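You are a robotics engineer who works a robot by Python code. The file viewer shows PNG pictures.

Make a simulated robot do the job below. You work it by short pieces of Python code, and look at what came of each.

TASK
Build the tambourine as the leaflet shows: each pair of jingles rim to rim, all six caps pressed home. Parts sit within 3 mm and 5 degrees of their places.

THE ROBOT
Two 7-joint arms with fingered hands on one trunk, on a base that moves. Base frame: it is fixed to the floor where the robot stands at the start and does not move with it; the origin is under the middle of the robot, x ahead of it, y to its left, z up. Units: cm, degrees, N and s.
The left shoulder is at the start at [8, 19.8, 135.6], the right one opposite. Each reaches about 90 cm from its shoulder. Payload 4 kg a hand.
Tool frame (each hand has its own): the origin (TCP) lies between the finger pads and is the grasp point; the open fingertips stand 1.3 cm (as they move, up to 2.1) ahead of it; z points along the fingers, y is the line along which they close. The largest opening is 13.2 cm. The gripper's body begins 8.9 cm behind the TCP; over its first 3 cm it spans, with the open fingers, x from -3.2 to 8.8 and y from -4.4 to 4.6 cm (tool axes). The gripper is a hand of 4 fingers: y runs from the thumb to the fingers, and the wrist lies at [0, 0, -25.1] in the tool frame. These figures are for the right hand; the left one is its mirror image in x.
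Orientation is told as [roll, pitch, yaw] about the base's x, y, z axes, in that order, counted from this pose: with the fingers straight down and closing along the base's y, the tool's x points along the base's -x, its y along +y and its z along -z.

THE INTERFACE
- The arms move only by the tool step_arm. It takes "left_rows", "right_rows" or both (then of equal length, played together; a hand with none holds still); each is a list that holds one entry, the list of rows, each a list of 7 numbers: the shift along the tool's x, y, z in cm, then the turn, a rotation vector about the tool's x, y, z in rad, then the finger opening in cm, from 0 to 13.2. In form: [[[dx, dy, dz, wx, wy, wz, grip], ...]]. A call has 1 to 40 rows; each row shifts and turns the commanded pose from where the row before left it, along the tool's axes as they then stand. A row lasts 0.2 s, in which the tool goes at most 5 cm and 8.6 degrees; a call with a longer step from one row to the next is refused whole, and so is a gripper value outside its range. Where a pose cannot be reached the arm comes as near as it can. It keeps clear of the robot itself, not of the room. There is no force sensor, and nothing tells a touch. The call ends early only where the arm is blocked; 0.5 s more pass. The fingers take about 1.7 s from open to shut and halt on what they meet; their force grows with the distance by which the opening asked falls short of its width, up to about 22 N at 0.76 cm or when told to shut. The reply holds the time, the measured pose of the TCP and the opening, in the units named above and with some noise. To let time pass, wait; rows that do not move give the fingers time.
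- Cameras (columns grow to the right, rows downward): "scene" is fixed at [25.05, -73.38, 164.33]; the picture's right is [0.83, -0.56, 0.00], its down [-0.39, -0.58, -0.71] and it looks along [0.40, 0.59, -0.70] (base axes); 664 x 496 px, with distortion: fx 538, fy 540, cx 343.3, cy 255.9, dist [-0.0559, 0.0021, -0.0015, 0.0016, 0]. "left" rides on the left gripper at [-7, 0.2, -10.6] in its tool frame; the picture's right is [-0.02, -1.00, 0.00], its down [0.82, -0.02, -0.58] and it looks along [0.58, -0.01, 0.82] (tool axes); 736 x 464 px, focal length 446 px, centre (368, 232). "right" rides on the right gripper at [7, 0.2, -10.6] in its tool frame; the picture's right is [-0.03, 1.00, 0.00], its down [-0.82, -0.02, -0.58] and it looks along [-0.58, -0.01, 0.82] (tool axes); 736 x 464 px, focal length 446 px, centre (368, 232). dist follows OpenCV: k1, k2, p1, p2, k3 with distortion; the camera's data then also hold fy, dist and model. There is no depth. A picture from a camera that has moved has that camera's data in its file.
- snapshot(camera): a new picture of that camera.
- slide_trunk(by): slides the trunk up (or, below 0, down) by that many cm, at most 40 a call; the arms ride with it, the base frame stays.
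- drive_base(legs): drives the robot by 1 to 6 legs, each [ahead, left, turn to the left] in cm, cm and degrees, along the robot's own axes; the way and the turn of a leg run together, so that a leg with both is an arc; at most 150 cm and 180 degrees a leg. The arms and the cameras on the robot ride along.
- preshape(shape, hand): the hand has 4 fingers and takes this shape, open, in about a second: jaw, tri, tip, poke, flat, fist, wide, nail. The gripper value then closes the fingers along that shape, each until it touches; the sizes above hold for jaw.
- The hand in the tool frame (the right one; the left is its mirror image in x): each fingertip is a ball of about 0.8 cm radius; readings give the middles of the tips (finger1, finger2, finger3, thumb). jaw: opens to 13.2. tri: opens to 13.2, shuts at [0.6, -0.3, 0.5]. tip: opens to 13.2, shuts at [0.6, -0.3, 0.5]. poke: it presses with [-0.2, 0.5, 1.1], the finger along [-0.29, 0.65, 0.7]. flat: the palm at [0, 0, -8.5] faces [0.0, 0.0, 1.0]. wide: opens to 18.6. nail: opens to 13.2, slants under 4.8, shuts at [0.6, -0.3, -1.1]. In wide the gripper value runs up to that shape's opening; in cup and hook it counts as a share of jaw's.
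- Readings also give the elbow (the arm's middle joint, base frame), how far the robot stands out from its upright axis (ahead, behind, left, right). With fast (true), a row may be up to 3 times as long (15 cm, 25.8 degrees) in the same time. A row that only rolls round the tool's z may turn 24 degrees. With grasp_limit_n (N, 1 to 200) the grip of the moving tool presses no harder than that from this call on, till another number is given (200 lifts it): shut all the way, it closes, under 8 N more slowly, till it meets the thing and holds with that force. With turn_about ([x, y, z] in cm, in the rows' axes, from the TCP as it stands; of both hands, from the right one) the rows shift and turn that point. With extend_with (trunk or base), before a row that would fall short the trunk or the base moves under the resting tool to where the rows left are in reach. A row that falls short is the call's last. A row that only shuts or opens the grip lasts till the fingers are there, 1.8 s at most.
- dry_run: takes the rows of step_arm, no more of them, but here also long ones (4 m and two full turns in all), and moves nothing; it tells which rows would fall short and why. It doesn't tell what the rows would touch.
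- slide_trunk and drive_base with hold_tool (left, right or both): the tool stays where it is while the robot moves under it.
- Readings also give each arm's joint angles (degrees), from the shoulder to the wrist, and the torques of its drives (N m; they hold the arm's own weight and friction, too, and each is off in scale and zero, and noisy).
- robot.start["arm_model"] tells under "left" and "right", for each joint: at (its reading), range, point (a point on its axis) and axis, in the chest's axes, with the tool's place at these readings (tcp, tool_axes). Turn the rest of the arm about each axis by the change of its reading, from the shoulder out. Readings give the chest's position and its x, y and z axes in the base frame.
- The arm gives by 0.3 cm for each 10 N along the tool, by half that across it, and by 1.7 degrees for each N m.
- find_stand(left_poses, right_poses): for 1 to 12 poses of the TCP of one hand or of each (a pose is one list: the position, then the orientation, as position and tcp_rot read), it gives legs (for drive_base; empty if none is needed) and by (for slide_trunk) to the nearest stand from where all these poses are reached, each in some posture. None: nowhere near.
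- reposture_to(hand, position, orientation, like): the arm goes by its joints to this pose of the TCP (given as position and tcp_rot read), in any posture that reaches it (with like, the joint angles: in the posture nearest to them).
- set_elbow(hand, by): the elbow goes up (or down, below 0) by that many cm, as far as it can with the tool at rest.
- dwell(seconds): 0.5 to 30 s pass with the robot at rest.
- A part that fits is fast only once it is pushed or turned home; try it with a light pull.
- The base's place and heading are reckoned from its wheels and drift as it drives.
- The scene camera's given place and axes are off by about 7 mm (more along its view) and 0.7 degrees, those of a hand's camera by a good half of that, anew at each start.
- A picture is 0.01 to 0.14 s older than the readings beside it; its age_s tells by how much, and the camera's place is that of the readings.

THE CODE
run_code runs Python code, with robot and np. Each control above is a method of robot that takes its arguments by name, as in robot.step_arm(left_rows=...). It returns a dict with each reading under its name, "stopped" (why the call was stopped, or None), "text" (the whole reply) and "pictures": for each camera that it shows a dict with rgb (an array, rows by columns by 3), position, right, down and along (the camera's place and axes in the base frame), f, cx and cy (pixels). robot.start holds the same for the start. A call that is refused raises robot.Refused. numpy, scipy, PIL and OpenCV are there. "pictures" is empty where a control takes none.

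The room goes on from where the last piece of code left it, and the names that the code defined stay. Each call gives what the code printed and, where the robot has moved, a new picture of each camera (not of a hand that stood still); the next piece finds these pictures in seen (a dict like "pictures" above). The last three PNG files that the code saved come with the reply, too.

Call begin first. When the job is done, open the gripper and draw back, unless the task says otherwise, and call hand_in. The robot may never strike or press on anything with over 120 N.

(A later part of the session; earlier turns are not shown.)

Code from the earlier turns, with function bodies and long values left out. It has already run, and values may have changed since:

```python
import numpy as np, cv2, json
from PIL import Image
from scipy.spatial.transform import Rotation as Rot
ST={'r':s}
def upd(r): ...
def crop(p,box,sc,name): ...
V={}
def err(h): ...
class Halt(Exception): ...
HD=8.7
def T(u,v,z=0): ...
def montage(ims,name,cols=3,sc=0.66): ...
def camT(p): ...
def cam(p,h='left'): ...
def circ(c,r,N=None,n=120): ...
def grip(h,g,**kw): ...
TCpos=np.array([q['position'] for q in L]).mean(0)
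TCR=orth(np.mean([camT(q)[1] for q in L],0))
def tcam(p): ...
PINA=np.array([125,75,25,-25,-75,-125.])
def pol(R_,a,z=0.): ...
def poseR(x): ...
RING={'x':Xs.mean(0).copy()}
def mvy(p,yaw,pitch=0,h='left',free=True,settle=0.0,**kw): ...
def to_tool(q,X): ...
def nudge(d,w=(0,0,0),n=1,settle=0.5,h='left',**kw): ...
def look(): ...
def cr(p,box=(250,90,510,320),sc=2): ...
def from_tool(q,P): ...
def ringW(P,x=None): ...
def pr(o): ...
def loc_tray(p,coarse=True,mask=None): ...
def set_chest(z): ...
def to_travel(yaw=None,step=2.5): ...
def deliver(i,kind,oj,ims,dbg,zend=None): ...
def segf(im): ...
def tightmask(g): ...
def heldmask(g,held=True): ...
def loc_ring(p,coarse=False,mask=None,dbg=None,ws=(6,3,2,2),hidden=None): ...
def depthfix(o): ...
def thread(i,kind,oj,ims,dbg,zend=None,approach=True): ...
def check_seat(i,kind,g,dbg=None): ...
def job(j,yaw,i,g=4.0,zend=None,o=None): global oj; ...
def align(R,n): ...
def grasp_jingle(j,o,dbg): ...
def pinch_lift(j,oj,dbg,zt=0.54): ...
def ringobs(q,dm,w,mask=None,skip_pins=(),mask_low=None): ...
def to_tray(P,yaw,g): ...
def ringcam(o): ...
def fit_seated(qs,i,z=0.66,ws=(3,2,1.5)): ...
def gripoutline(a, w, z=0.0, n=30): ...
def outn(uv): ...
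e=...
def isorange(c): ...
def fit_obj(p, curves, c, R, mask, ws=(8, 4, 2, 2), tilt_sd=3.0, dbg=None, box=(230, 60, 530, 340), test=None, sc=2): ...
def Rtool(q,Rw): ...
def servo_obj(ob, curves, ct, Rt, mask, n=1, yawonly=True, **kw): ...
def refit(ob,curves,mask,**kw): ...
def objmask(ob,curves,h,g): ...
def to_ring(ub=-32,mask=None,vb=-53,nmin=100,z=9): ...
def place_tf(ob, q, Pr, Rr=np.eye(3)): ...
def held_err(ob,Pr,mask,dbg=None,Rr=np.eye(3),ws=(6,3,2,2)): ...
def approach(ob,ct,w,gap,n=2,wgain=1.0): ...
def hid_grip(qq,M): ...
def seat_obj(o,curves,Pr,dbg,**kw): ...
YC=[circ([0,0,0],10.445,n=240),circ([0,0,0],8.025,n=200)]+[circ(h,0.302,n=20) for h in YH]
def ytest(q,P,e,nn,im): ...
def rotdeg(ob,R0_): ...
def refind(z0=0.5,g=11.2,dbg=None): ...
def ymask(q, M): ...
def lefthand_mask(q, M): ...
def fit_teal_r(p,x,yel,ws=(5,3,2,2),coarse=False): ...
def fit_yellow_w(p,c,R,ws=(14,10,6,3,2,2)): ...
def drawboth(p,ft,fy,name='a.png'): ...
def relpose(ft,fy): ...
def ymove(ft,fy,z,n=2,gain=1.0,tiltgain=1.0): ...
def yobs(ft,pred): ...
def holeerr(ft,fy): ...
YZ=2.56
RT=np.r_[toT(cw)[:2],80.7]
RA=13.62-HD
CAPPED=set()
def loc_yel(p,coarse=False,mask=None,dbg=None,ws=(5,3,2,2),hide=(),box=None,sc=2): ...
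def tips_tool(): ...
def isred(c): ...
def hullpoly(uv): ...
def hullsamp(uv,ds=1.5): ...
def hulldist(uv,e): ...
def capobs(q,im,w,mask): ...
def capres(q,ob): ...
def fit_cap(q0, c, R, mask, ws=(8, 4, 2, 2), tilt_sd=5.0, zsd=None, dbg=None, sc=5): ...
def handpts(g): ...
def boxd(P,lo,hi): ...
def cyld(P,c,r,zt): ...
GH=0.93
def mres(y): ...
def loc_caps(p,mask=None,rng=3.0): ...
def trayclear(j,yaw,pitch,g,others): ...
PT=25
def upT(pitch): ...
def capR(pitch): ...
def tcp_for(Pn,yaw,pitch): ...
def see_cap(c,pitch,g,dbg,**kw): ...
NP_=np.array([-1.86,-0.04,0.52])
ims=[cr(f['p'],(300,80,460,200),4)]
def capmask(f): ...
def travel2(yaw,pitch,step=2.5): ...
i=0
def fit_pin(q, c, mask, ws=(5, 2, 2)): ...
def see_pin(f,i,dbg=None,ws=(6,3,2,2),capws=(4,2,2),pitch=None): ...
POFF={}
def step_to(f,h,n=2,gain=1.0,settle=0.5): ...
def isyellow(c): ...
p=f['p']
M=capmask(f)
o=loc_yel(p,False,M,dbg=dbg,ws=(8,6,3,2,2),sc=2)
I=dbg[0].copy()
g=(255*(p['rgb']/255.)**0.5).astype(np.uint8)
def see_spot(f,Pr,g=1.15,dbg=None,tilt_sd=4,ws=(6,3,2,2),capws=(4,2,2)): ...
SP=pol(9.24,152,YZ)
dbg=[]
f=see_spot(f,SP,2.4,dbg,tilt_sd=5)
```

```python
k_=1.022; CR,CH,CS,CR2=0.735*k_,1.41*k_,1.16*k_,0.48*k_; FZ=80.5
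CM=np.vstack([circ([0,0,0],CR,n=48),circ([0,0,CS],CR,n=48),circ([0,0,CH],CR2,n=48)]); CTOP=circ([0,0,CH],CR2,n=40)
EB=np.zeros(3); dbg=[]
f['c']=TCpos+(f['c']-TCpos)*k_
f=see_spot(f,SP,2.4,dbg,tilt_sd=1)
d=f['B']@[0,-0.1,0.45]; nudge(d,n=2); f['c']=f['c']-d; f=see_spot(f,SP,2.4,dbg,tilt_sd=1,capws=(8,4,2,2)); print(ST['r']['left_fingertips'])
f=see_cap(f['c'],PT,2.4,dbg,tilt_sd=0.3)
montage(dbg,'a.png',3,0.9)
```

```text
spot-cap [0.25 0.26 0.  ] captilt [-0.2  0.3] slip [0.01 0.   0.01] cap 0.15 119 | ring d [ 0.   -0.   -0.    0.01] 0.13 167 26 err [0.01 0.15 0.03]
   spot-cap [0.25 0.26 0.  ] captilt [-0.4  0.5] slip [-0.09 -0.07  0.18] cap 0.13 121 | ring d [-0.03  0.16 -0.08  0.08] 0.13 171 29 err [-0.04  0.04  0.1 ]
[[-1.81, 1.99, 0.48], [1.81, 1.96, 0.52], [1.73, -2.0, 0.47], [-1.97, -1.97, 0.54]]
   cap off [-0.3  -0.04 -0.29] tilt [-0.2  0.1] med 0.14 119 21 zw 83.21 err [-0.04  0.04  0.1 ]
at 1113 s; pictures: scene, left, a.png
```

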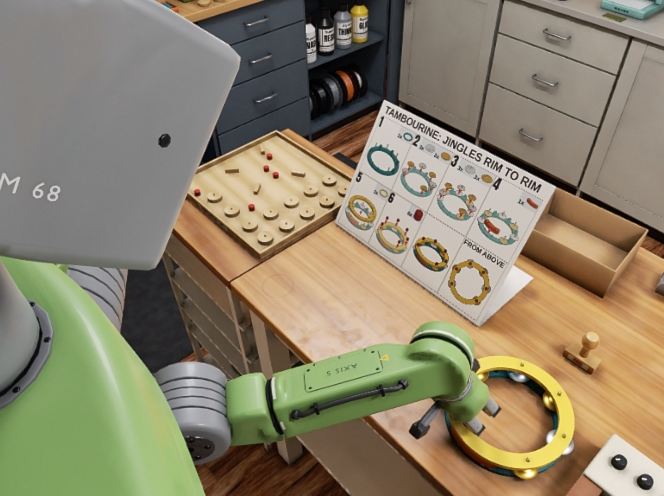

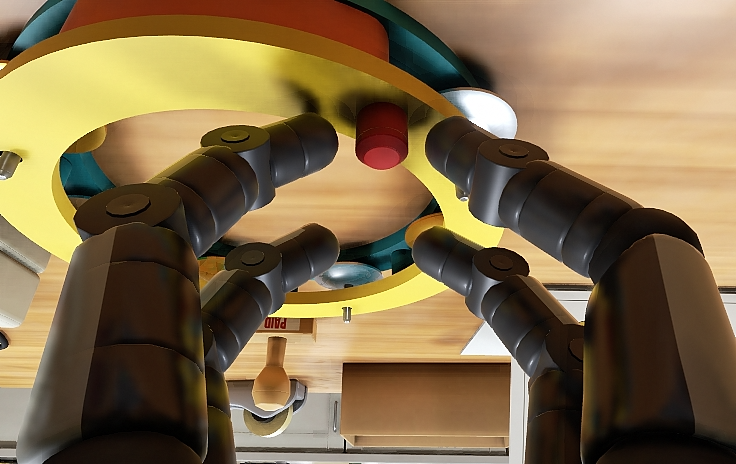

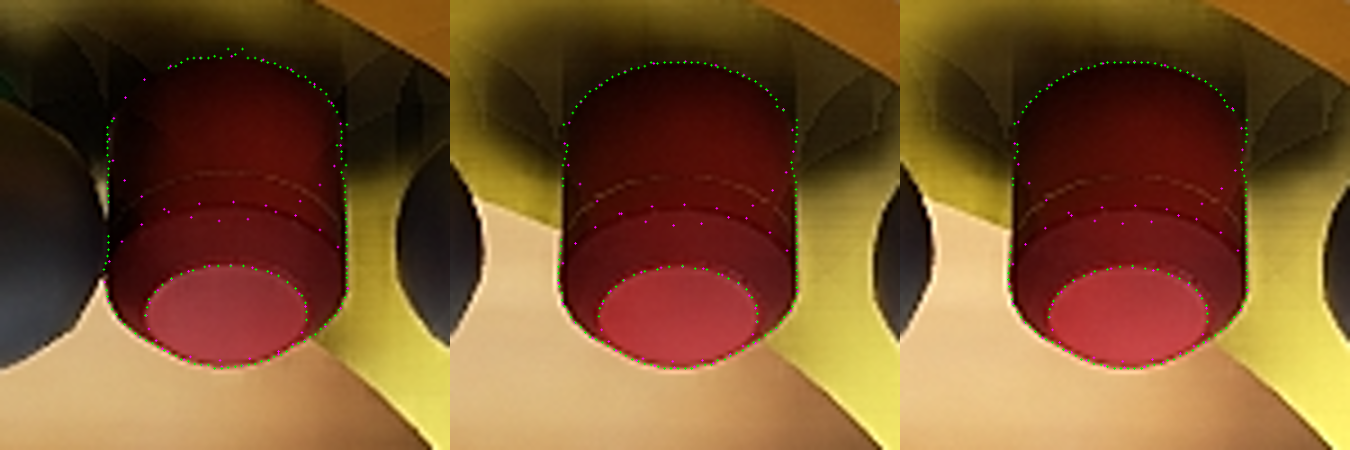

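```python
OT=np.array([-0.08,0.02,-0.16])
def centre_cap(f,pitch,g,dbg,n=4):
    for k in range(n):
        e=f['off']-OT
        if abs(e[0])<0.08 and abs(e[1])<0.08 and abs(e[2])<0.065: break
        d=capR(pitch)@(e*0.85); nudge(d,n=2); f=see_cap(f['c']-d,pitch,g,dbg,tilt_sd=0.3)
        if f['med']>0.35 or f['n']<60: raise Halt('cap fit poor')
    return f
def close_cap(f,pitch,dbg):
    grip('left',1.8,grasp_limit_n=4); grip('left',0.8,grasp_limit_n=4); upd(robot.dwell(seconds=0.6)); w=ST['r']['left_grip_width']; print('  width',w)
    f=see_cap(f['c'],pitch,1.15,dbg,tilt_sd=5,ws=(4,2,2))
    if not 0.75<w<1.3 or np.linalg.norm(f['tilt'])>5: raise Halt('grasp looks wrong')
    nudge(upT(pitch)*1.6,n=3); f=see_cap(f['c'],pitch,1.15,dbg,tilt_sd=8,ws=(4,2,2)); return f
dbg=[]
f=centre_cap(f,PT,2.4,None); f=close_cap(f,PT,dbg)
nudge(upT(PT)*0.5,n=2)
f=see_pin(f,i,None); step_to(f,1.1,n=5); d2=[]; f=see_pin(f,i,d2)
step_to(f,0.5); f=see_pin(f,i,d2)
montage(dbg,'a.png',2,0.8); montage(d2,'b.png',2,1)
```

```text
cap off [-0.17  0.06 -0.22] tilt [-0.2  0.1] med 0.16 129 20 zw 83.2 err [-0.06  0.14  0.01]
   cap off [ 0.04 -0.03 -0.21] tilt [-0.1  0.2] med 0.14 126 22 zw 83.13 err [0.07 0.02 0.11]
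   cap off [-0.04  0.02 -0.2 ] tilt [-0.2  0.2] med 0.15 118 20 zw 83.33 err [-0.01  0.15  0.07]
  width 1.46
   cap off [-0.06 -0.09 -0.1 ] tilt [-0.3  0.6] med 0.17 72 16 zw 83.25 err [0.05 0.18 0.  ]
Traceback (most recent call last):
  File "code136", line 15, in <module>
    f=centre_cap(f,PT,2.4,None); f=close_cap(f,PT,dbg)
                                   ~~~~~~~~~^^^^^^^^^^
  File "code136", line 12, in close_cap
    if not 0.75<w<1.3 or np.linalg.norm(f['tilt'])>5: raise Halt('grasp looks wrong')
                                                      ^^^^^^^^^^^^^^^^^^^^^^^^^^^^^^^
Halt: grasp looks wrong
at 1119 s; pictures: scene, left
```

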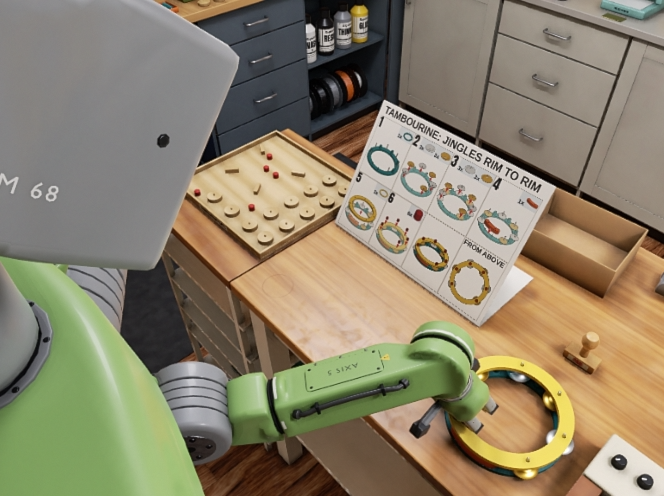

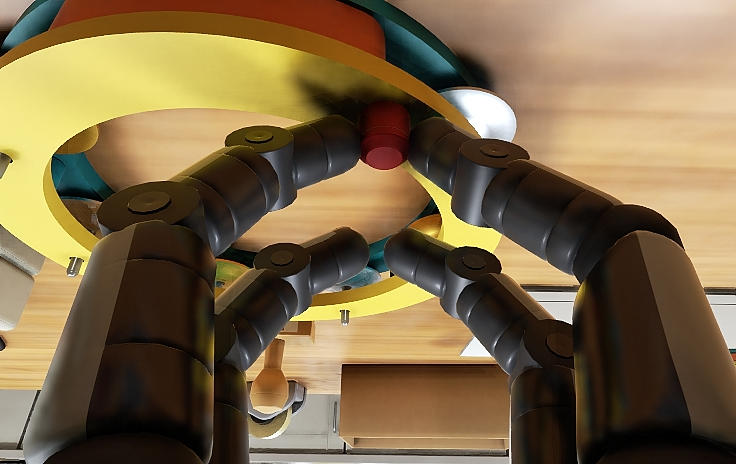

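```python
print(ST['r']['left_fingertips'])
upd(robot.dwell(seconds=1.5)); print(ST['r']['left_grip_width'],ST['r']['left_fingertips'])
dbg=[]; f=see_cap(f['c'],PT,1.15,dbg,tilt_sd=5,ws=(6,3,2,2))
montage([cr(f['p'],(300,80,460,280),4),cr(V['capheld'],(300,80,460,280),4)],'a.png',2,1)
```

```text
[[-1.77, 1.35, 0.41], [1.81, 1.06, 0.33], [1.75, -1.01, 0.27], [-1.82, -1.47, 0.47]]
1.46 [[-1.77, 1.35, 0.41], [1.81, 1.06, 0.33], [1.75, -1.01, 0.27], [-1.82, -1.47, 0.47]]
   cap off [-0.06 -0.09 -0.1 ] tilt [-0.3  0.6] med 0.16 76 16 zw 83.25 err [0.05 0.18 0.  ]
at 1120 s; pictures: scene, a.png
```

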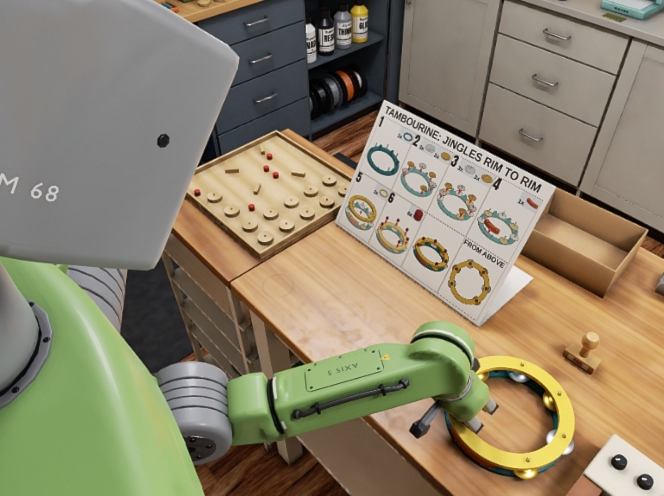

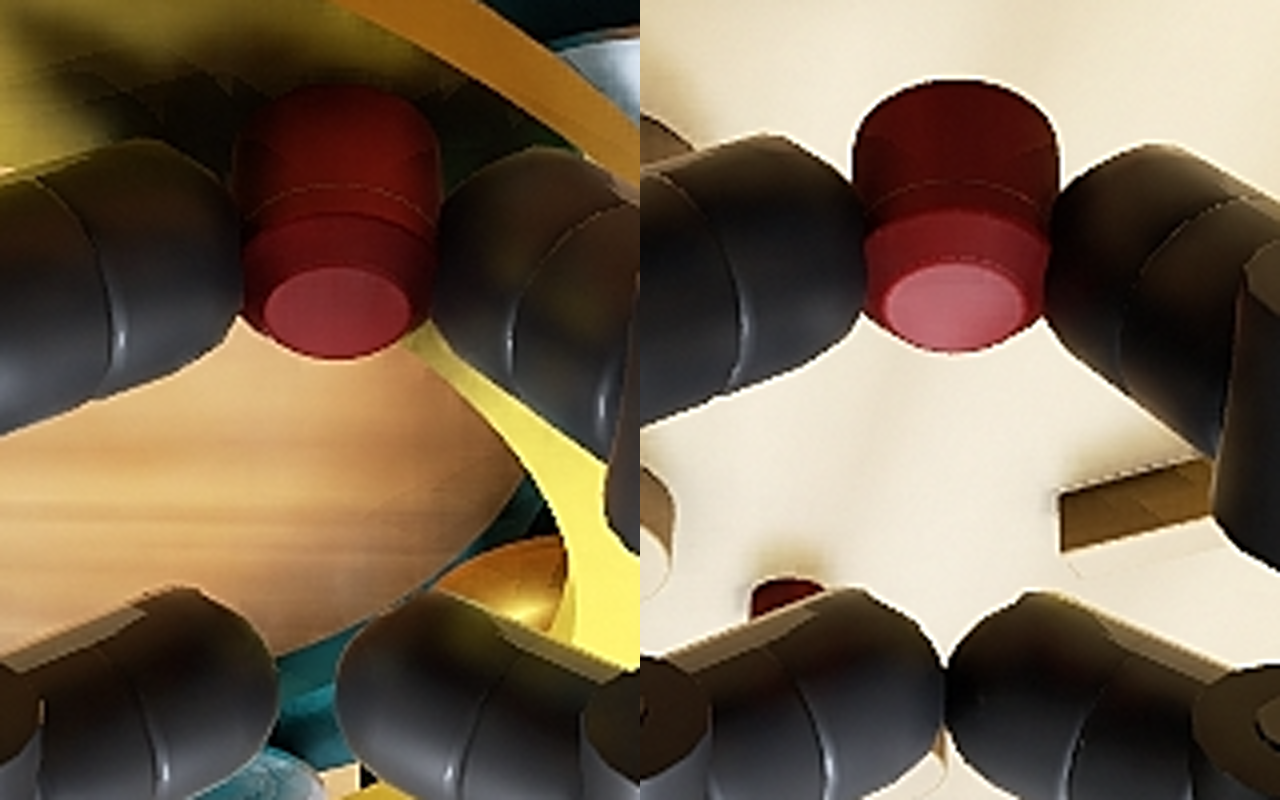

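```python
dbg=[]; nudge(upT(PT)*0.4,n=2); f=see_cap(f['c'],PT,1.15,dbg,tilt_sd=8,ws=(8,4,2,2)); print(ST['r']['left_grip_width'],ST['r']['left_fingertips'])
if f['off'][2]>-0.3 and np.linalg.norm(f['tilt'])<4:
    nudge(upT(PT)*1.6,n=3); f=see_cap(f['c'],PT,1.15,dbg,tilt_sd=8,ws=(4,2,2)); print(ST['r']['left_grip_width'],ST['r']['left_fingertips'])
montage(dbg,'a.png',2,0.8)
```

```text
cap off [-0.11 -0.1  -0.15] tilt [-0.8  0.8] med 0.11 79 16 zw 83.55 err [ 0.12  0.2  -0.09]
1.46 [[-1.77, 1.35, 0.41], [1.81, 1.06, 0.33], [1.75, -1.01, 0.27], [-1.82, -1.47, 0.47]]
   cap off [-0.13 -0.1  -0.17] tilt [-0.7  0.9] med 0.12 79 16 zw 85.08 err [ 0.14  0.06 -0.14]
1.46 [[-1.77, 1.35, 0.41], [1.81, 1.06, 0.33], [1.75, -1.01, 0.27], [-1.82, -1.47, 0.47]]
at 1123 s; pictures: scene, left, a.png
```

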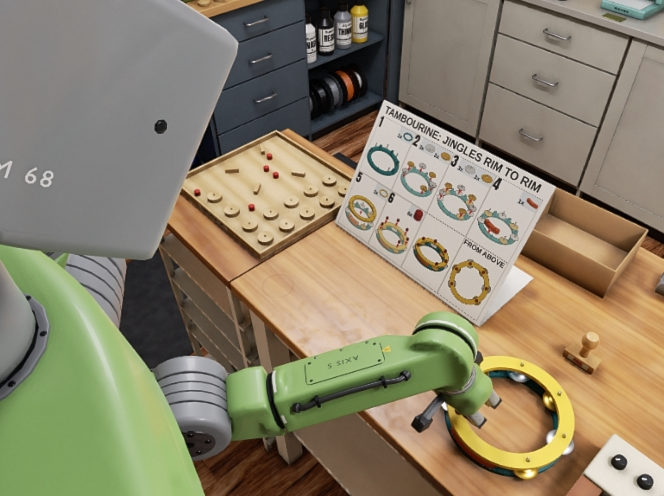

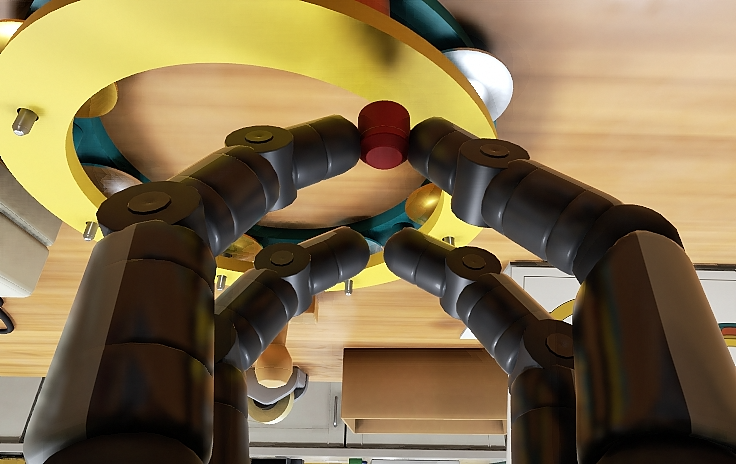

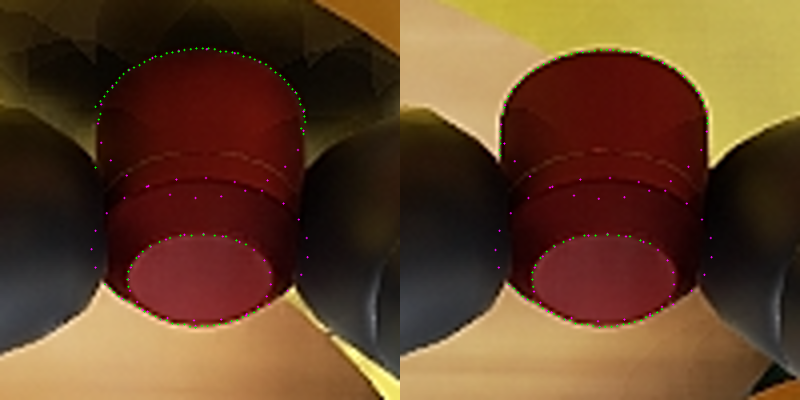

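```python
d2=[]
f=see_pin(f,i,None); step_to(f,1.15,n=5); f=see_pin(f,i,d2)
step_to(f,0.5); f=see_pin(f,i,d2)
step_to(f,0.15,gain=0.8); f=see_pin(f,i,d2)
for k in range(3):
    if np.linalg.norm(f['e'][:2])<0.08: break
    step_to(f,0.13,gain=0.7); f=see_pin(f,i,d2)
t0=f['tilt'].copy()
step_to(f,-0.17,gain=0.7); f=see_pin(f,i,d2)
if np.linalg.norm(f['slip'])<0.1 and np.linalg.norm(f['tilt']-t0)<3:
    step_to(f,-0.42,gain=0.7); f=see_pin(f,i,d2)
montage(d2[-3:],'a.png',3,1)
```

```text
pin-cap [-2.71 -2.78 -0.94] captilt [-0.7  0.8] slip [-0. -0. -0.] cap 0.11 75 | ring d [-0.06 -0.17  0.06 -0.05] 0.12 150 18 | pin None 0 err [ 0.14  0.06 -0.14]
   pin-cap [-0.03  0.14 -1.23] captilt [-1.   0.7] slip [-0.02  0.   -0.03] cap 0.14 83 | ring d [0.05 0.03 0.09 0.11] 0.1 122 35 | pin [0.01 0.07] 44 err [-0.14  0.16  0.05]
   pin-cap [ 0.05 -0.16 -0.54] captilt [-0.5  0.7] slip [0.02 0.   0.02] cap 0.13 83 | ring d [-0.05 -0.   -0.04 -0.01] 0.1 105 27 | pin [0.   0.06] 17 err [-0.04  0.17 -0.09]
   pin-cap [-0.02  0.04 -0.19] captilt [0.  0.8] slip [0.01 0.   0.02] cap 0.09 75 | ring d [-0.05 -0.04 -0.09  0.06] 0.08 76 2 | pin None 0 err [ 0.05  0.08 -0.01]
   pin-cap [ 0.06 -0.03  0.12] captilt [-0.7  0.6] slip [ 0.02 -0.01 -0.  ] cap 0.14 71 | ring d [ 0.07 -0.03  0.03  0.  ] 0.11 73 0 | pin None 0 err [0.11 0.16 0.07]
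   pin-cap [ 0.05 -0.03  0.55] captilt [0.2 1.4] slip [-0.05 -0.   -0.05] cap 0.15 82 | ring d [-0.02  0.01 -0.04 -0.  ] 0.12 84 0 | pin None 0 err [0.02 0.1  0.09]
at 1131 s; pictures: scene, left, a.png
```

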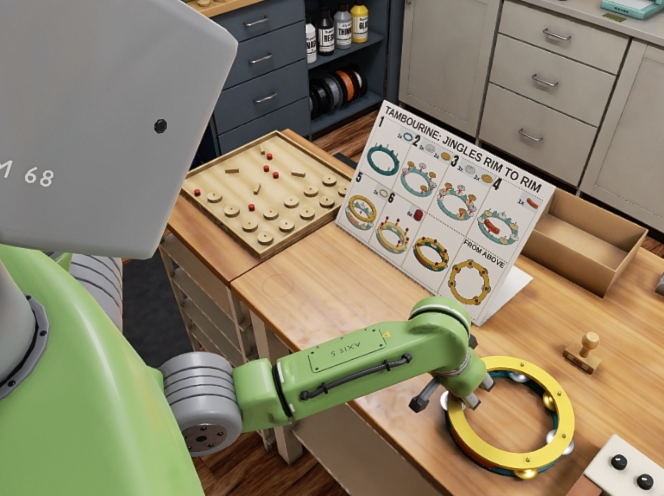

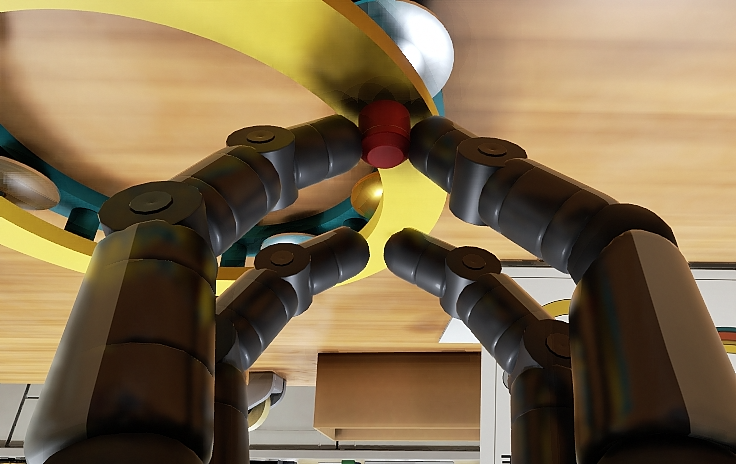

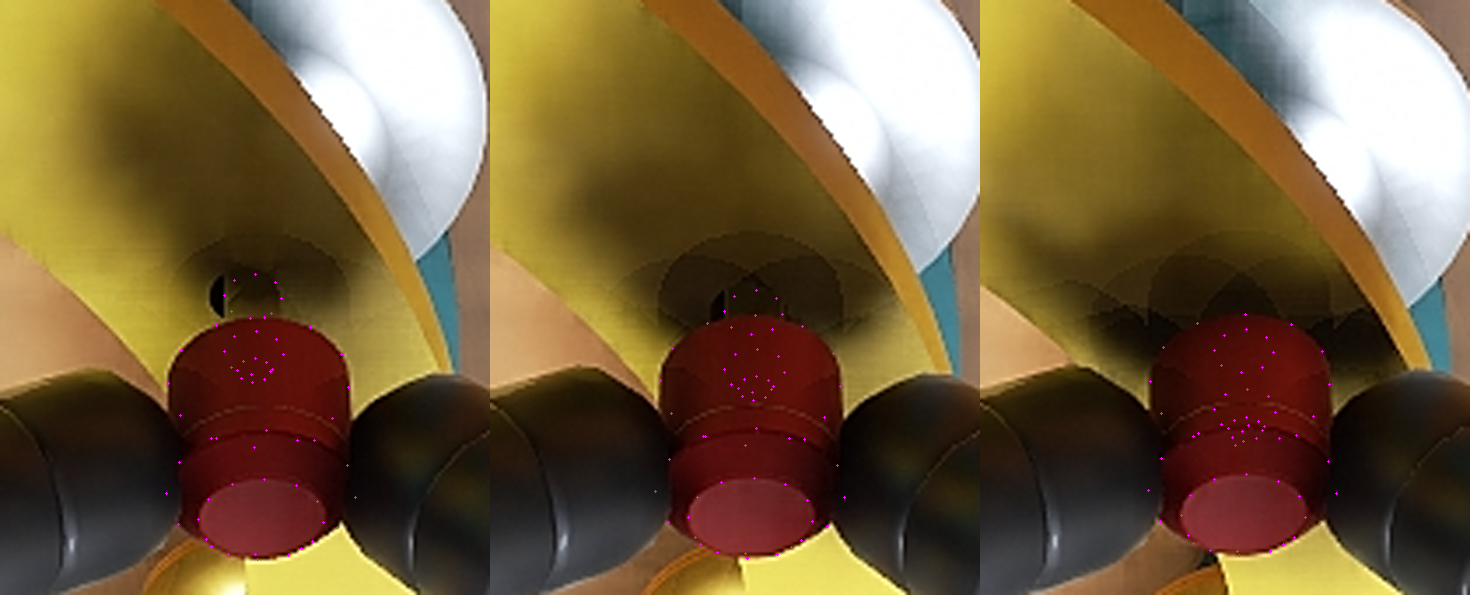

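```python
d2=[]
step_to(f,-0.72,gain=0.5); f=see_pin(f,i,d2)
grip('left',2.6,grasp_limit_n=4); upd(robot.dwell(seconds=0.5))
FT=pol(9.24,PINA[i],YZ); dbg=[]
f=see_spot(f,FT,2.6,dbg,tilt_sd=5,capws=(8,4,2,2))
d=f['B']@[0,0,1.3]; nudge(d,n=3); f['c']=f['c']-d; f=see_spot(f,FT,2.6,dbg,tilt_sd=5,capws=(8,4,2,2))
montage(dbg,'a.png',2,1)
```

```text
pin-cap [ 0.05 -0.01  0.71] captilt [-2.  5.] slip [-0.07 -0.02  0.04] cap 0.18 71 | ring d [-0.02  0.01  0.04 -0.  ] 0.17 86 0 | pin None 0 err [-0.05  0.03 -0.1 ]
   spot-cap [-0.    0.06 -0.01] captilt [-0.4  0.3] slip [ 0.05  0.   -0.16] cap 0.15 119 | ring d [ 0.01 -0.   -0.01  0.  ] 0.15 83 0 err [-0.05  0.03 -0.1 ]
   spot-cap [0.02 0.06 0.03] captilt [-0.2 -0.3] slip [ 0.04 -0.02  0.05] cap 0.13 115 | ring d [-0.08  0.02 -0.04  0.09] 0.09 84 15 err [ 0.08 -0.04 -0.01]
at 1136 s; pictures: scene, left, a.png
```

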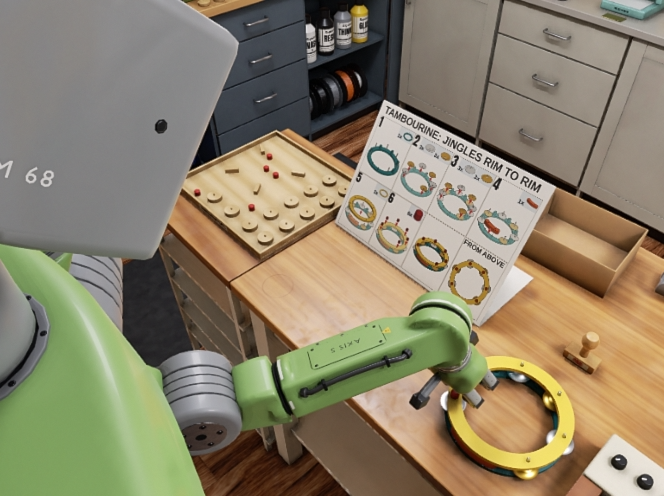

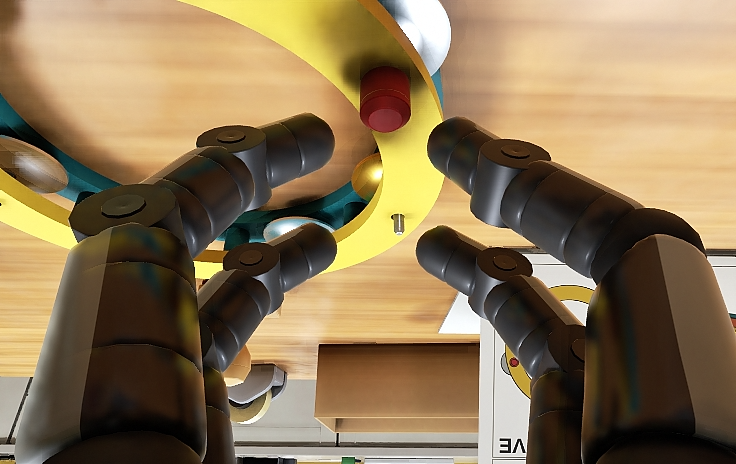

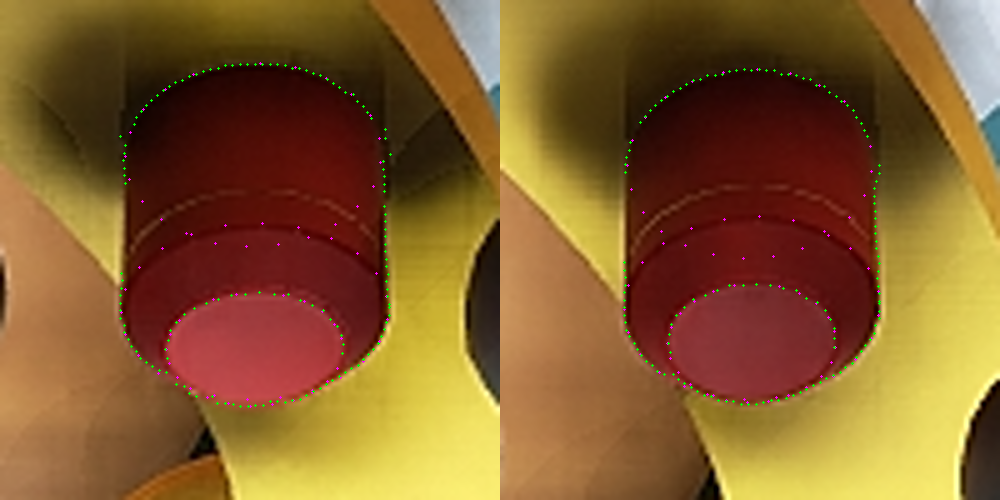

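```python
CAPPED.add(i)
def hand_over(Pr,gap,mask,pitch=0):
    # where the near pair's underside is, relative to a point of the ring frame
    p=look(); o=loc_yel(p,False,mask,ws=(8,4,2,2)); q=o['q']; X=to_tool(q,ringW(Pr)); up=Rtool(q,poseR(RING['x'])[1])[:,2]; xx=np.cross([0,1.,0],up); xx/=np.linalg.norm(xx); B=np.c_[xx,np.cross(up,xx),up]
    e=(X-NP_)@B+[0,0,0.85]; print('   top-tips',e,'ring d',o['d'][[0,1,2,5]],o['med'],o['n'],o['nh'],'err',err('left')[0],'tq',ST['r']['left_joint torques']); 
    if o['med']>0.4 or o['n']<40: raise Halt('ring fit poor')
    return e,B,p
MK0=cv2.dilate(tightmask(0.0),np.ones((7,7),np.uint8))
TOP=pol(9.24,PINA[i],YZ+CH)+np.r_[POFF[i],0]
nudge(f['B']@[0,0,1.5],n=2)
mvy(tcp_for(ringW(TOP)+[0,0,0.85+1.5],-180,0),-180,0,step=2,settle=0.3)
grip('left',0,grasp_limit_n=200); upd(robot.dwell(seconds=0.5)); print(ST['r']['left_fingertips'])
e,B,p=hand_over(TOP,0,MK0); nudge(B@(e+[0,0,0.35]),n=2); e,B,p=hand_over(TOP,0,MK0); ims=[cr(p,(280,30,480,230),2.4)]
nudge(B@(e+[0,0,-0.2]),n=2); e,B,p=hand_over(TOP,0,MK0); ims.append(cr(p,(280,30,480,230),2.4)); print(ST['r']['left_fingertips'])
nudge(B@[0,0,-0.5],n=2); e,B,p=hand_over(TOP,0,MK0); ims.append(cr(p,(280,30,480,230),2.4)); print(ST['r']['left_fingertips'])
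montage(ims,'a.png',3,1)
```

```text
Traceback (most recent call last):
  File "code141", line 11, in <module>
    mvy(tcp_for(ringW(TOP)+[0,0,0.85+1.5],-180,0),-180,0,step=2,settle=0.3)
    ~~~^^^^^^^^^^^^^^^^^^^^^^^^^^^^^^^^^^^^^^^^^^^^^^^^^^^^^^^^^^^^^^^^^^^^
  File "code33", line 8, in mvy
    if settle: upd(robot.dwell(seconds=settle))
                   ~~~~~~~~~~~^^^^^^^^^^^^^^^^
Refused: 0.3 is not a number from 0.5 to 30
at 1138 s; pictures: scene, left
```

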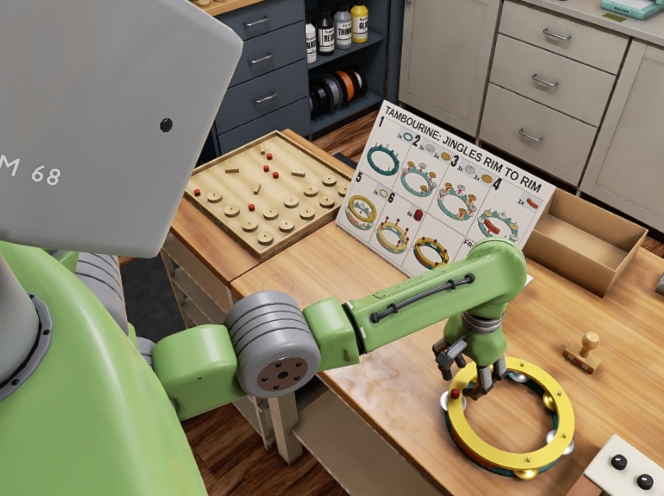

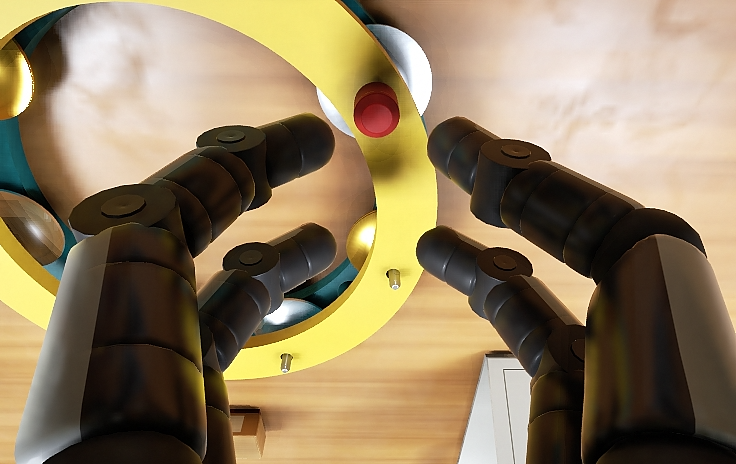

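```python
grip('left',0,grasp_limit_n=200); upd(robot.dwell(seconds=0.5)); print(ST['r']['left_fingertips'])
e,B,p=hand_over(TOP,0,MK0); nudge(B@(e+[0,0,0.35]),n=2); e,B,p=hand_over(TOP,0,MK0); ims=[cr(p,(280,30,480,230),2.4)]
nudge(B@(e+[0,0,-0.2]),n=2); e,B,p=hand_over(TOP,0,MK0); ims.append(cr(p,(280,30,480,230),2.4)); print(ST['r']['left_fingertips'])
nudge(B@[0,0,-0.5],n=2); e,B,p=hand_over(TOP,0,MK0); ims.append(cr(p,(280,30,480,230),2.4)); print(ST['r']['left_fingertips'])
montage(ims,'a.png',3,1)
```

```text
[[-1.8, 0.55, 0.44], [1.82, 0.39, 0.37], [1.78, -0.42, 0.37], [-1.81, -0.36, 0.35]]
   top-tips [-0.13  0.04 -1.36] ring d [ 0.1  -0.05  0.02  0.09] 0.09 141 9 err [ 0.11  0.06 -0.12] tq [0.68, 14.78, 11.51, 4.6, 0.07, -0.02, -0.1]
   top-tips [-0.1  -0.01 -0.39] ring d [ 0.07  0.03  0.08 -0.14] 0.11 168 26 err [ 0.02 -0.06 -0.13] tq [0.85, 15.18, 11.63, 5.06, 0.12, 0.03, -0.12]
   top-tips [-0.   -0.03 -0.07] ring d [-0.05 -0.03 -0.07  0.  ] 0.11 166 31 err [-0.02  0.04  0.18] tq [1.52, 13.4, 9.67, 3.54, -0.18, 0.08, -0.11]
[[-1.77, 0.5, 0.45], [1.82, 0.39, 0.37], [1.78, -0.42, 0.37], [-1.81, -0.36, 0.35]]
   top-tips [ 0.01 -0.1  -0.02] ring d [-0.06  0.21  0.07 -0.07] 0.12 165 30 err [ 0.05 -0.07  0.63] tq [1.69, 10.37, 6.73, 2.03, -0.41, 0.38, -0.14]
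[[-1.77, 0.5, 0.45], [1.85, 0.48, 0.47], [1.76, -0.61, 0.45], [-1.84, -0.66, 0.42]]
at 1144 s; pictures: scene, left, a.png
```

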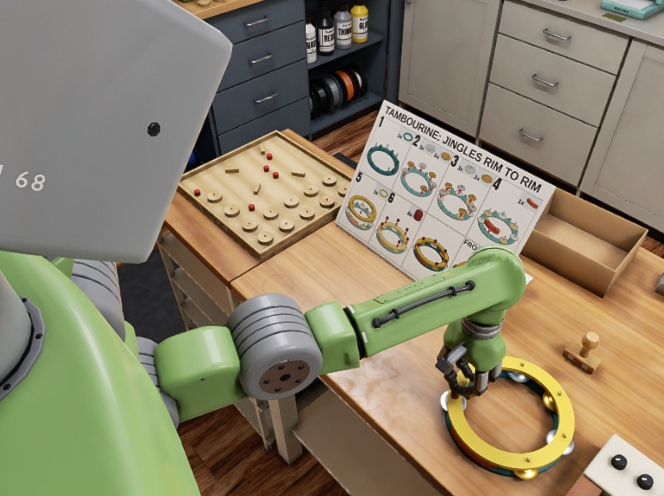

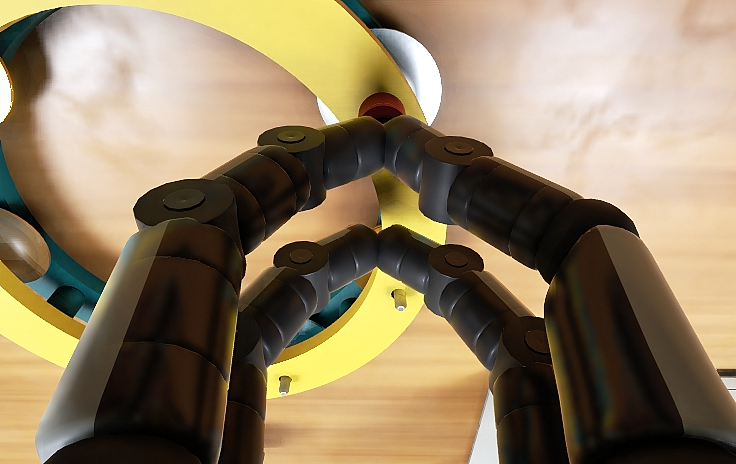

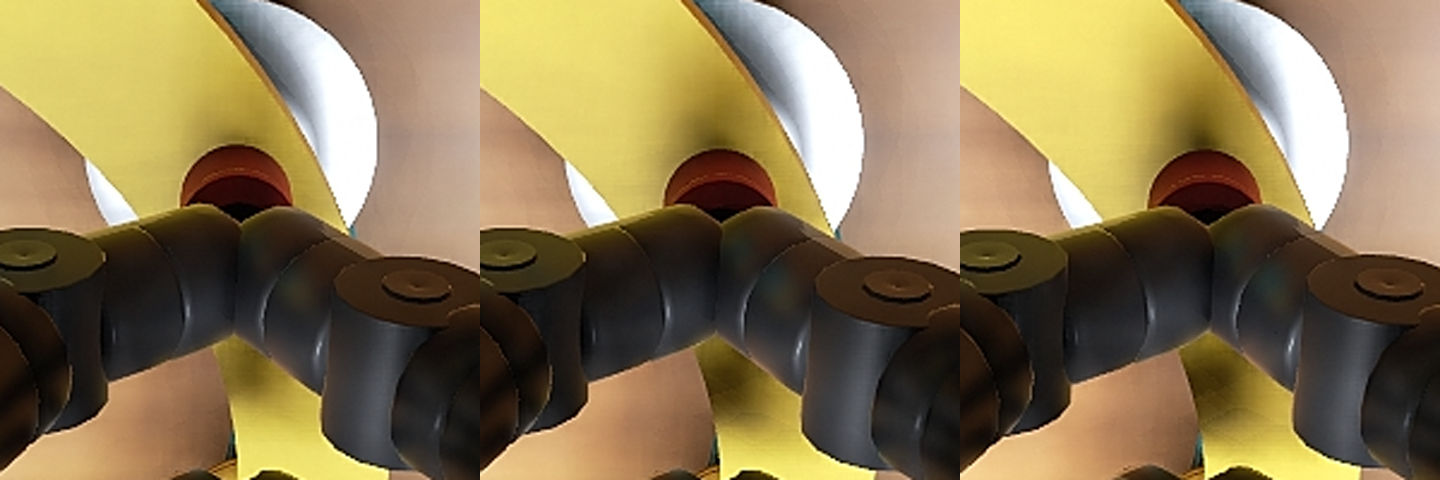

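```python
AM=robot.start['arm_model']['left']; print(AM if len(str(AM))<1800 else str(AM)[:1800])
```

```text
{'at': [5.43, 13.48, 57.21, 42.05, 59.93, -147.79, 144.5], 'range': [[-107.0, 107.0], [-66.0, 124.0], [-26.0, 95.0], [2.0, 147.0], [-164.0, 164.0], [-164.0, 164.0], [-172.0, 172.0]], 'point': [[7.71, 19.72, 10.04], [7.73, 19.72, 0.03], [11.66, 20.1, -16.29], [28.63, 21.71, -18.41], [38.98, 22.69, -17.94], [58.01, 24.5, -9.88], [58.04, 24.51, -16.88]], 'axis': [[-0.002, -0.0002, 1.0], [0.0946, -0.9955, 0.0], [0.0946, -0.9955, 0.0], [0.0946, -0.9955, 0.0], [-0.9173, -0.0871, -0.3884], [-0.7076, -0.5031, 0.4962], [-0.0044, -0.0017, 1.0]], 'slides': [False, False, False, False, False, False, False], 'tcp': [58.12, 24.54, -35.01], 'tool_axes': [[-1.0, 0.0008, -0.0044], [0.0008, 1.0, 0.0017], [0.0044, 0.0017, -1.0]]}
at 1144 s; pictures: none, as the robot has not moved
```

```python
def jac(r):
    q=np.radians(np.array(r['left_joint angles'])-AM['at']); Rc=np.eye(3); t=np.zeros(3); A=[];Pp=[]
    for k in range(7):
        a=Rc@np.array(AM['axis'][k]); pt=Rc@np.array(AM['point'][k])+t; A.append(a); Pp.append(pt)
        Rk=Rot.from_rotvec(a*q[k]).as_matrix(); Rc=Rk@Rc; t=Rk@(t-pt)+pt
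    tcp=Rc@np.array(AM['tcp'])+t; Rt=Rc@np.array(AM['tool_axes']).T; X=tcp+Rt@[-1.8,0,1.3]
    return np.array([np.cross(a,X-pt)/100 for a,pt in zip(A,Pp)]),tcp
J,tcp=jac(ST['r']); r=ST['r']; print(np.array(r['chest position'])+np.array(r['chest axes']).T@tcp, r['left_position']); print(np.round(J,3))
tq0=np.mean([[0.68, 14.78, 11.51, 4.6, 0.07, -0.02, -0.1],[0.85, 15.18, 11.63, 5.06, 0.12, 0.03, -0.12]],0)
def force(tq0):
    J,_=jac(ST['r']); d=np.array(ST['r']['left_joint torques'])-tq0; w=1/np.array([.5,.5,.5,.4,.1,.1,.1])
    return np.round(np.linalg.lstsq(J*w[:,None],-d*w,rcond=None)[0],1)
print(force(tq0))
nudge(B@[0,0,-0.5],n=2); e,B,p=hand_over(TOP,0,MK0); print(force(tq0),ST['r']['left_fingertips'])
```

```text
[ 69.92 -34.97  86.27] [69.93, -34.89, 86.08]
[[ 0.17  0.44  0.  ]
 [ 0.4  -0.15  0.48]
 [ 0.25 -0.09  0.46]
 [ 0.25 -0.1   0.29]
 [-0.09 -0.24  0.01]
 [ 0.11 -0.21 -0.01]
 [-0.   -0.02  0.  ]]
[-3.4 -0.5 12.3]
   top-tips [ 0.01 -0.11  0.01] ring d [ 0.   -0.   -0.01  0.01] 0.12 167 32 err [ 0.05 -0.09  1.1 ] tq [0.77, 6.64, 3.25, -0.54, -0.01, 0.71, -0.04]
[-2.7  1.1 20.2] [[-1.77, 0.5, 0.45], [1.79, 0.57, 0.53], [1.76, -0.61, 0.45], [-1.84, -0.66, 0.42]]
at 1145 s; pictures: scene
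```

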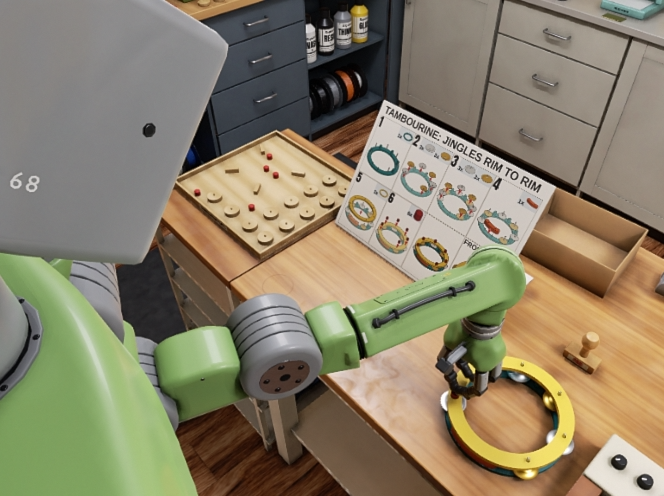

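```python
upd(robot.dwell(seconds=1.0))
nudge(B@[0,0,2.8],n=4); grip('left',2.6,grasp_limit_n=4)
def regrasp_on_pin(i,yaw,dbg):
    FT=pol(9.24,PINA[i],YZ)+np.r_[POFF.get(i,np.zeros(2)),0]
    mvy(tcp_for(ringW(FT)+[0,0,GH+0.16+1.7],yaw,PT),yaw,PT,step=2,settle=0.5)
    q=cam(look()); f=see_cap(to_tool(q,ringW(FT)),PT,2.6,None,tilt_sd=0.5,ws=(12,8,4,2,2)); f=see_spot(f,FT,2.6,dbg,tilt_sd=3)
    f=see_cap(f['c'],PT,2.6,None,tilt_sd=0.5)
    d=capR(PT)@(f['off']-OT+[0,0,0.5]); nudge(d,n=2); f=see_cap(f['c']-d,PT,2.6,None,tilt_sd=0.5)
    return centre_cap(f,PT,2.6,None),FT
dbg=[]; f,FT=regrasp_on_pin(i,-180,dbg)
grip('left',1.8,grasp_limit_n=4); grip('left',0.8,grasp_limit_n=4); upd(robot.dwell(seconds=0.6)); print(ST['r']['left_grip_width'],ST['r']['left_fingertips'])
f=see_spot(f,FT,1.15,dbg); pa=f['p']; tqa=np.array(ST['r']['left_joint torques'])
nudge(f['B']@[0,0,0.45],n=3); f=see_spot(f,FT,1.15,dbg,capws=(8,4,2,2),ws=(10,6,3,2,2)); pb=f['p']; print(force(tqa))
montage([cr(pa,(150,0,520,300),2),cr(pb,(150,0,520,300),2)],'a.png',2,1)
```

```text
cap off [-0.24  0.22 -1.8 ] tilt [-0.2 -0. ] med 0.11 112 23 zw 83.36 err [-0.02 -0.   -0.  ]
   spot-cap [ 0.03 -0.01  0.03] captilt [-0.5  0.1] slip [ 0. -0.  0.] cap 0.1 112 | ring d [ 0.14 -0.16  0.05  0.04] 0.13 87 17 err [-0.02 -0.   -0.  ]
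   cap off [-0.24  0.21 -1.8 ] tilt [-0.3 -0. ] med 0.11 111 23 zw 83.36 err [-0.02 -0.   -0.  ]
   cap off [-0.02  0.05 -0.66] tilt [-0.1 -0. ] med 0.14 121 21 zw 83.21 err [-0.06  0.05  0.03]
   cap off [-0.1  -0.06 -0.23] tilt [-0.1  0. ] med 0.14 122 21 zw 83.4 err [ 0.02 -0.02  0.11]
   cap off [-0.1   0.07 -0.17] tilt [-0.1  0.1] med 0.15 118 19 zw 83.34 err [0.04 0.03 0.01]
1.07 [[-1.75, 1.35, 0.58], [1.72, 0.96, 0.32], [1.81, -0.97, 0.31], [-1.85, -1.3, 0.49]]
   spot-cap [-0.03 -0.01 -0.04] captilt [-0.3  0.3] slip [ 0.04 -0.01  0.04] cap 0.14 78 | ring d [-0.09  0.1  -0.06 -0.  ] 0.1 80 0 err [0.04 0.03 0.  ]
   spot-cap [ 0.18  0.12 -0.37] captilt [-1.2 -0.2] slip [-0.02 -0.02 -0.11] cap 0.18 84 | ring d [ 0.03 -0.36 -0.04  0.  ] 0.25 39 0 err [ 0.08  0.   -0.1 ]
[-0.1  0.3 -1.6]
at 1159 s; pictures: scene, left, a.png
```

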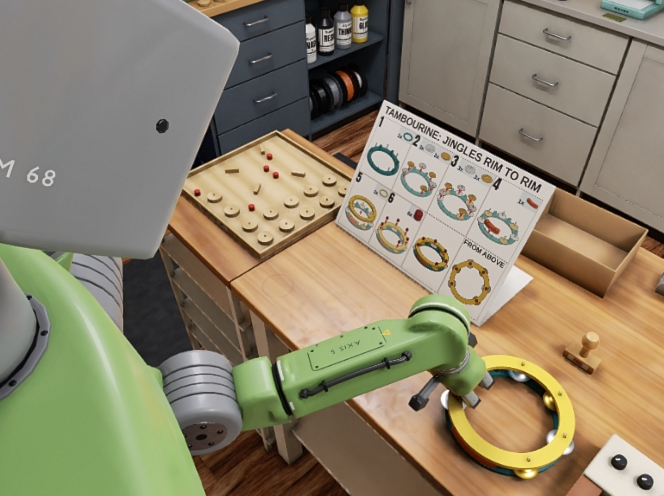

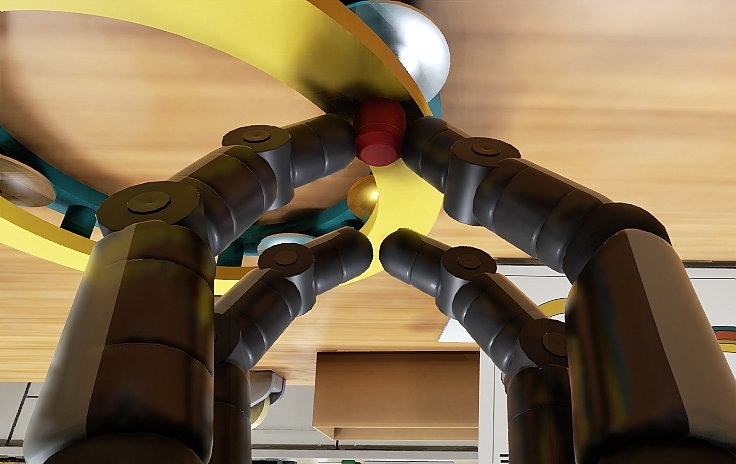

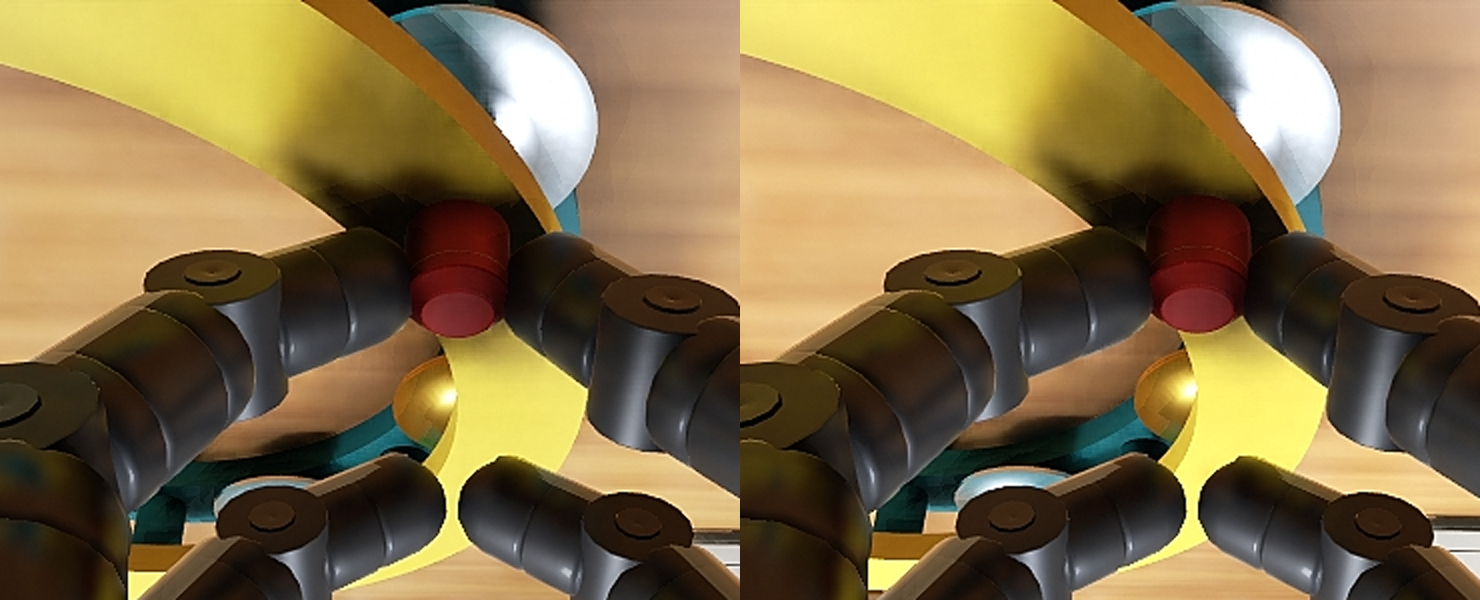

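```python
def ring_free(p,f,x):
    q=cam(p); c,R=poseR(x); M=capmask(f)
    ob=fit_obj(p,YC[:2],to_tool(q,c+R@[0,0,YZ]),Rtool(q,R),M,ws=(12,8,5,3,2,2),tilt_sd=3.,test=ytest)
    cw=from_tool(q,ob['c']); Rw=camT(q)[1]@TCR.T@ob['R']; gap=(f['c']-ob['c'])@ob['R'][:,2]
    print('   cap over ring top',round(gap,2),'ring tilt',round(np.degrees(np.arccos(Rw[2,2])),2),'centre z',round(cw[2],2),'cap z',round(from_tool(q,f['c'])[2],2),ob['med'],ob['n']); return gap
xg=np.r_[T(*RT),0,0,HD+RA]
fa=fit_cap(tcam(pa),f['c'],f['R'],tightmask(1.15),tilt_sd=4); fa['p']=pa
ring_free(pa,fa,xg); ring_free(pb,f,xg)
nudge(f['B']@[0,0,-0.42],n=3); grip('left',2.6,grasp_limit_n=4); RING['x']=xg.copy()
d=f['B']@[0,0,1.5]; nudge(d,n=3); f['c']=f['c']-d; f=see_spot(f,FT,2.6,None,tilt_sd=5,capws=(8,4,2,2),ws=(10,6,3,2,2))
```

```text
cap over ring top 0.06 ring tilt 0.05 centre z 83.33 cap z 83.38 0.15 85
   cap over ring top 0.03 ring tilt 1.05 centre z 83.46 cap z 83.66 0.17 83
   spot-cap [ 0.01 -0.01  0.01] captilt [-0.2 -0.1] slip [ 0.06 -0.09  0.1 ] cap 0.12 119 | ring d [ 0.13 -0.    0.08  0.14] 0.11 79 16 err [ 0.12  0.05 -0.04]
at 1163 s; pictures: scene, left
```

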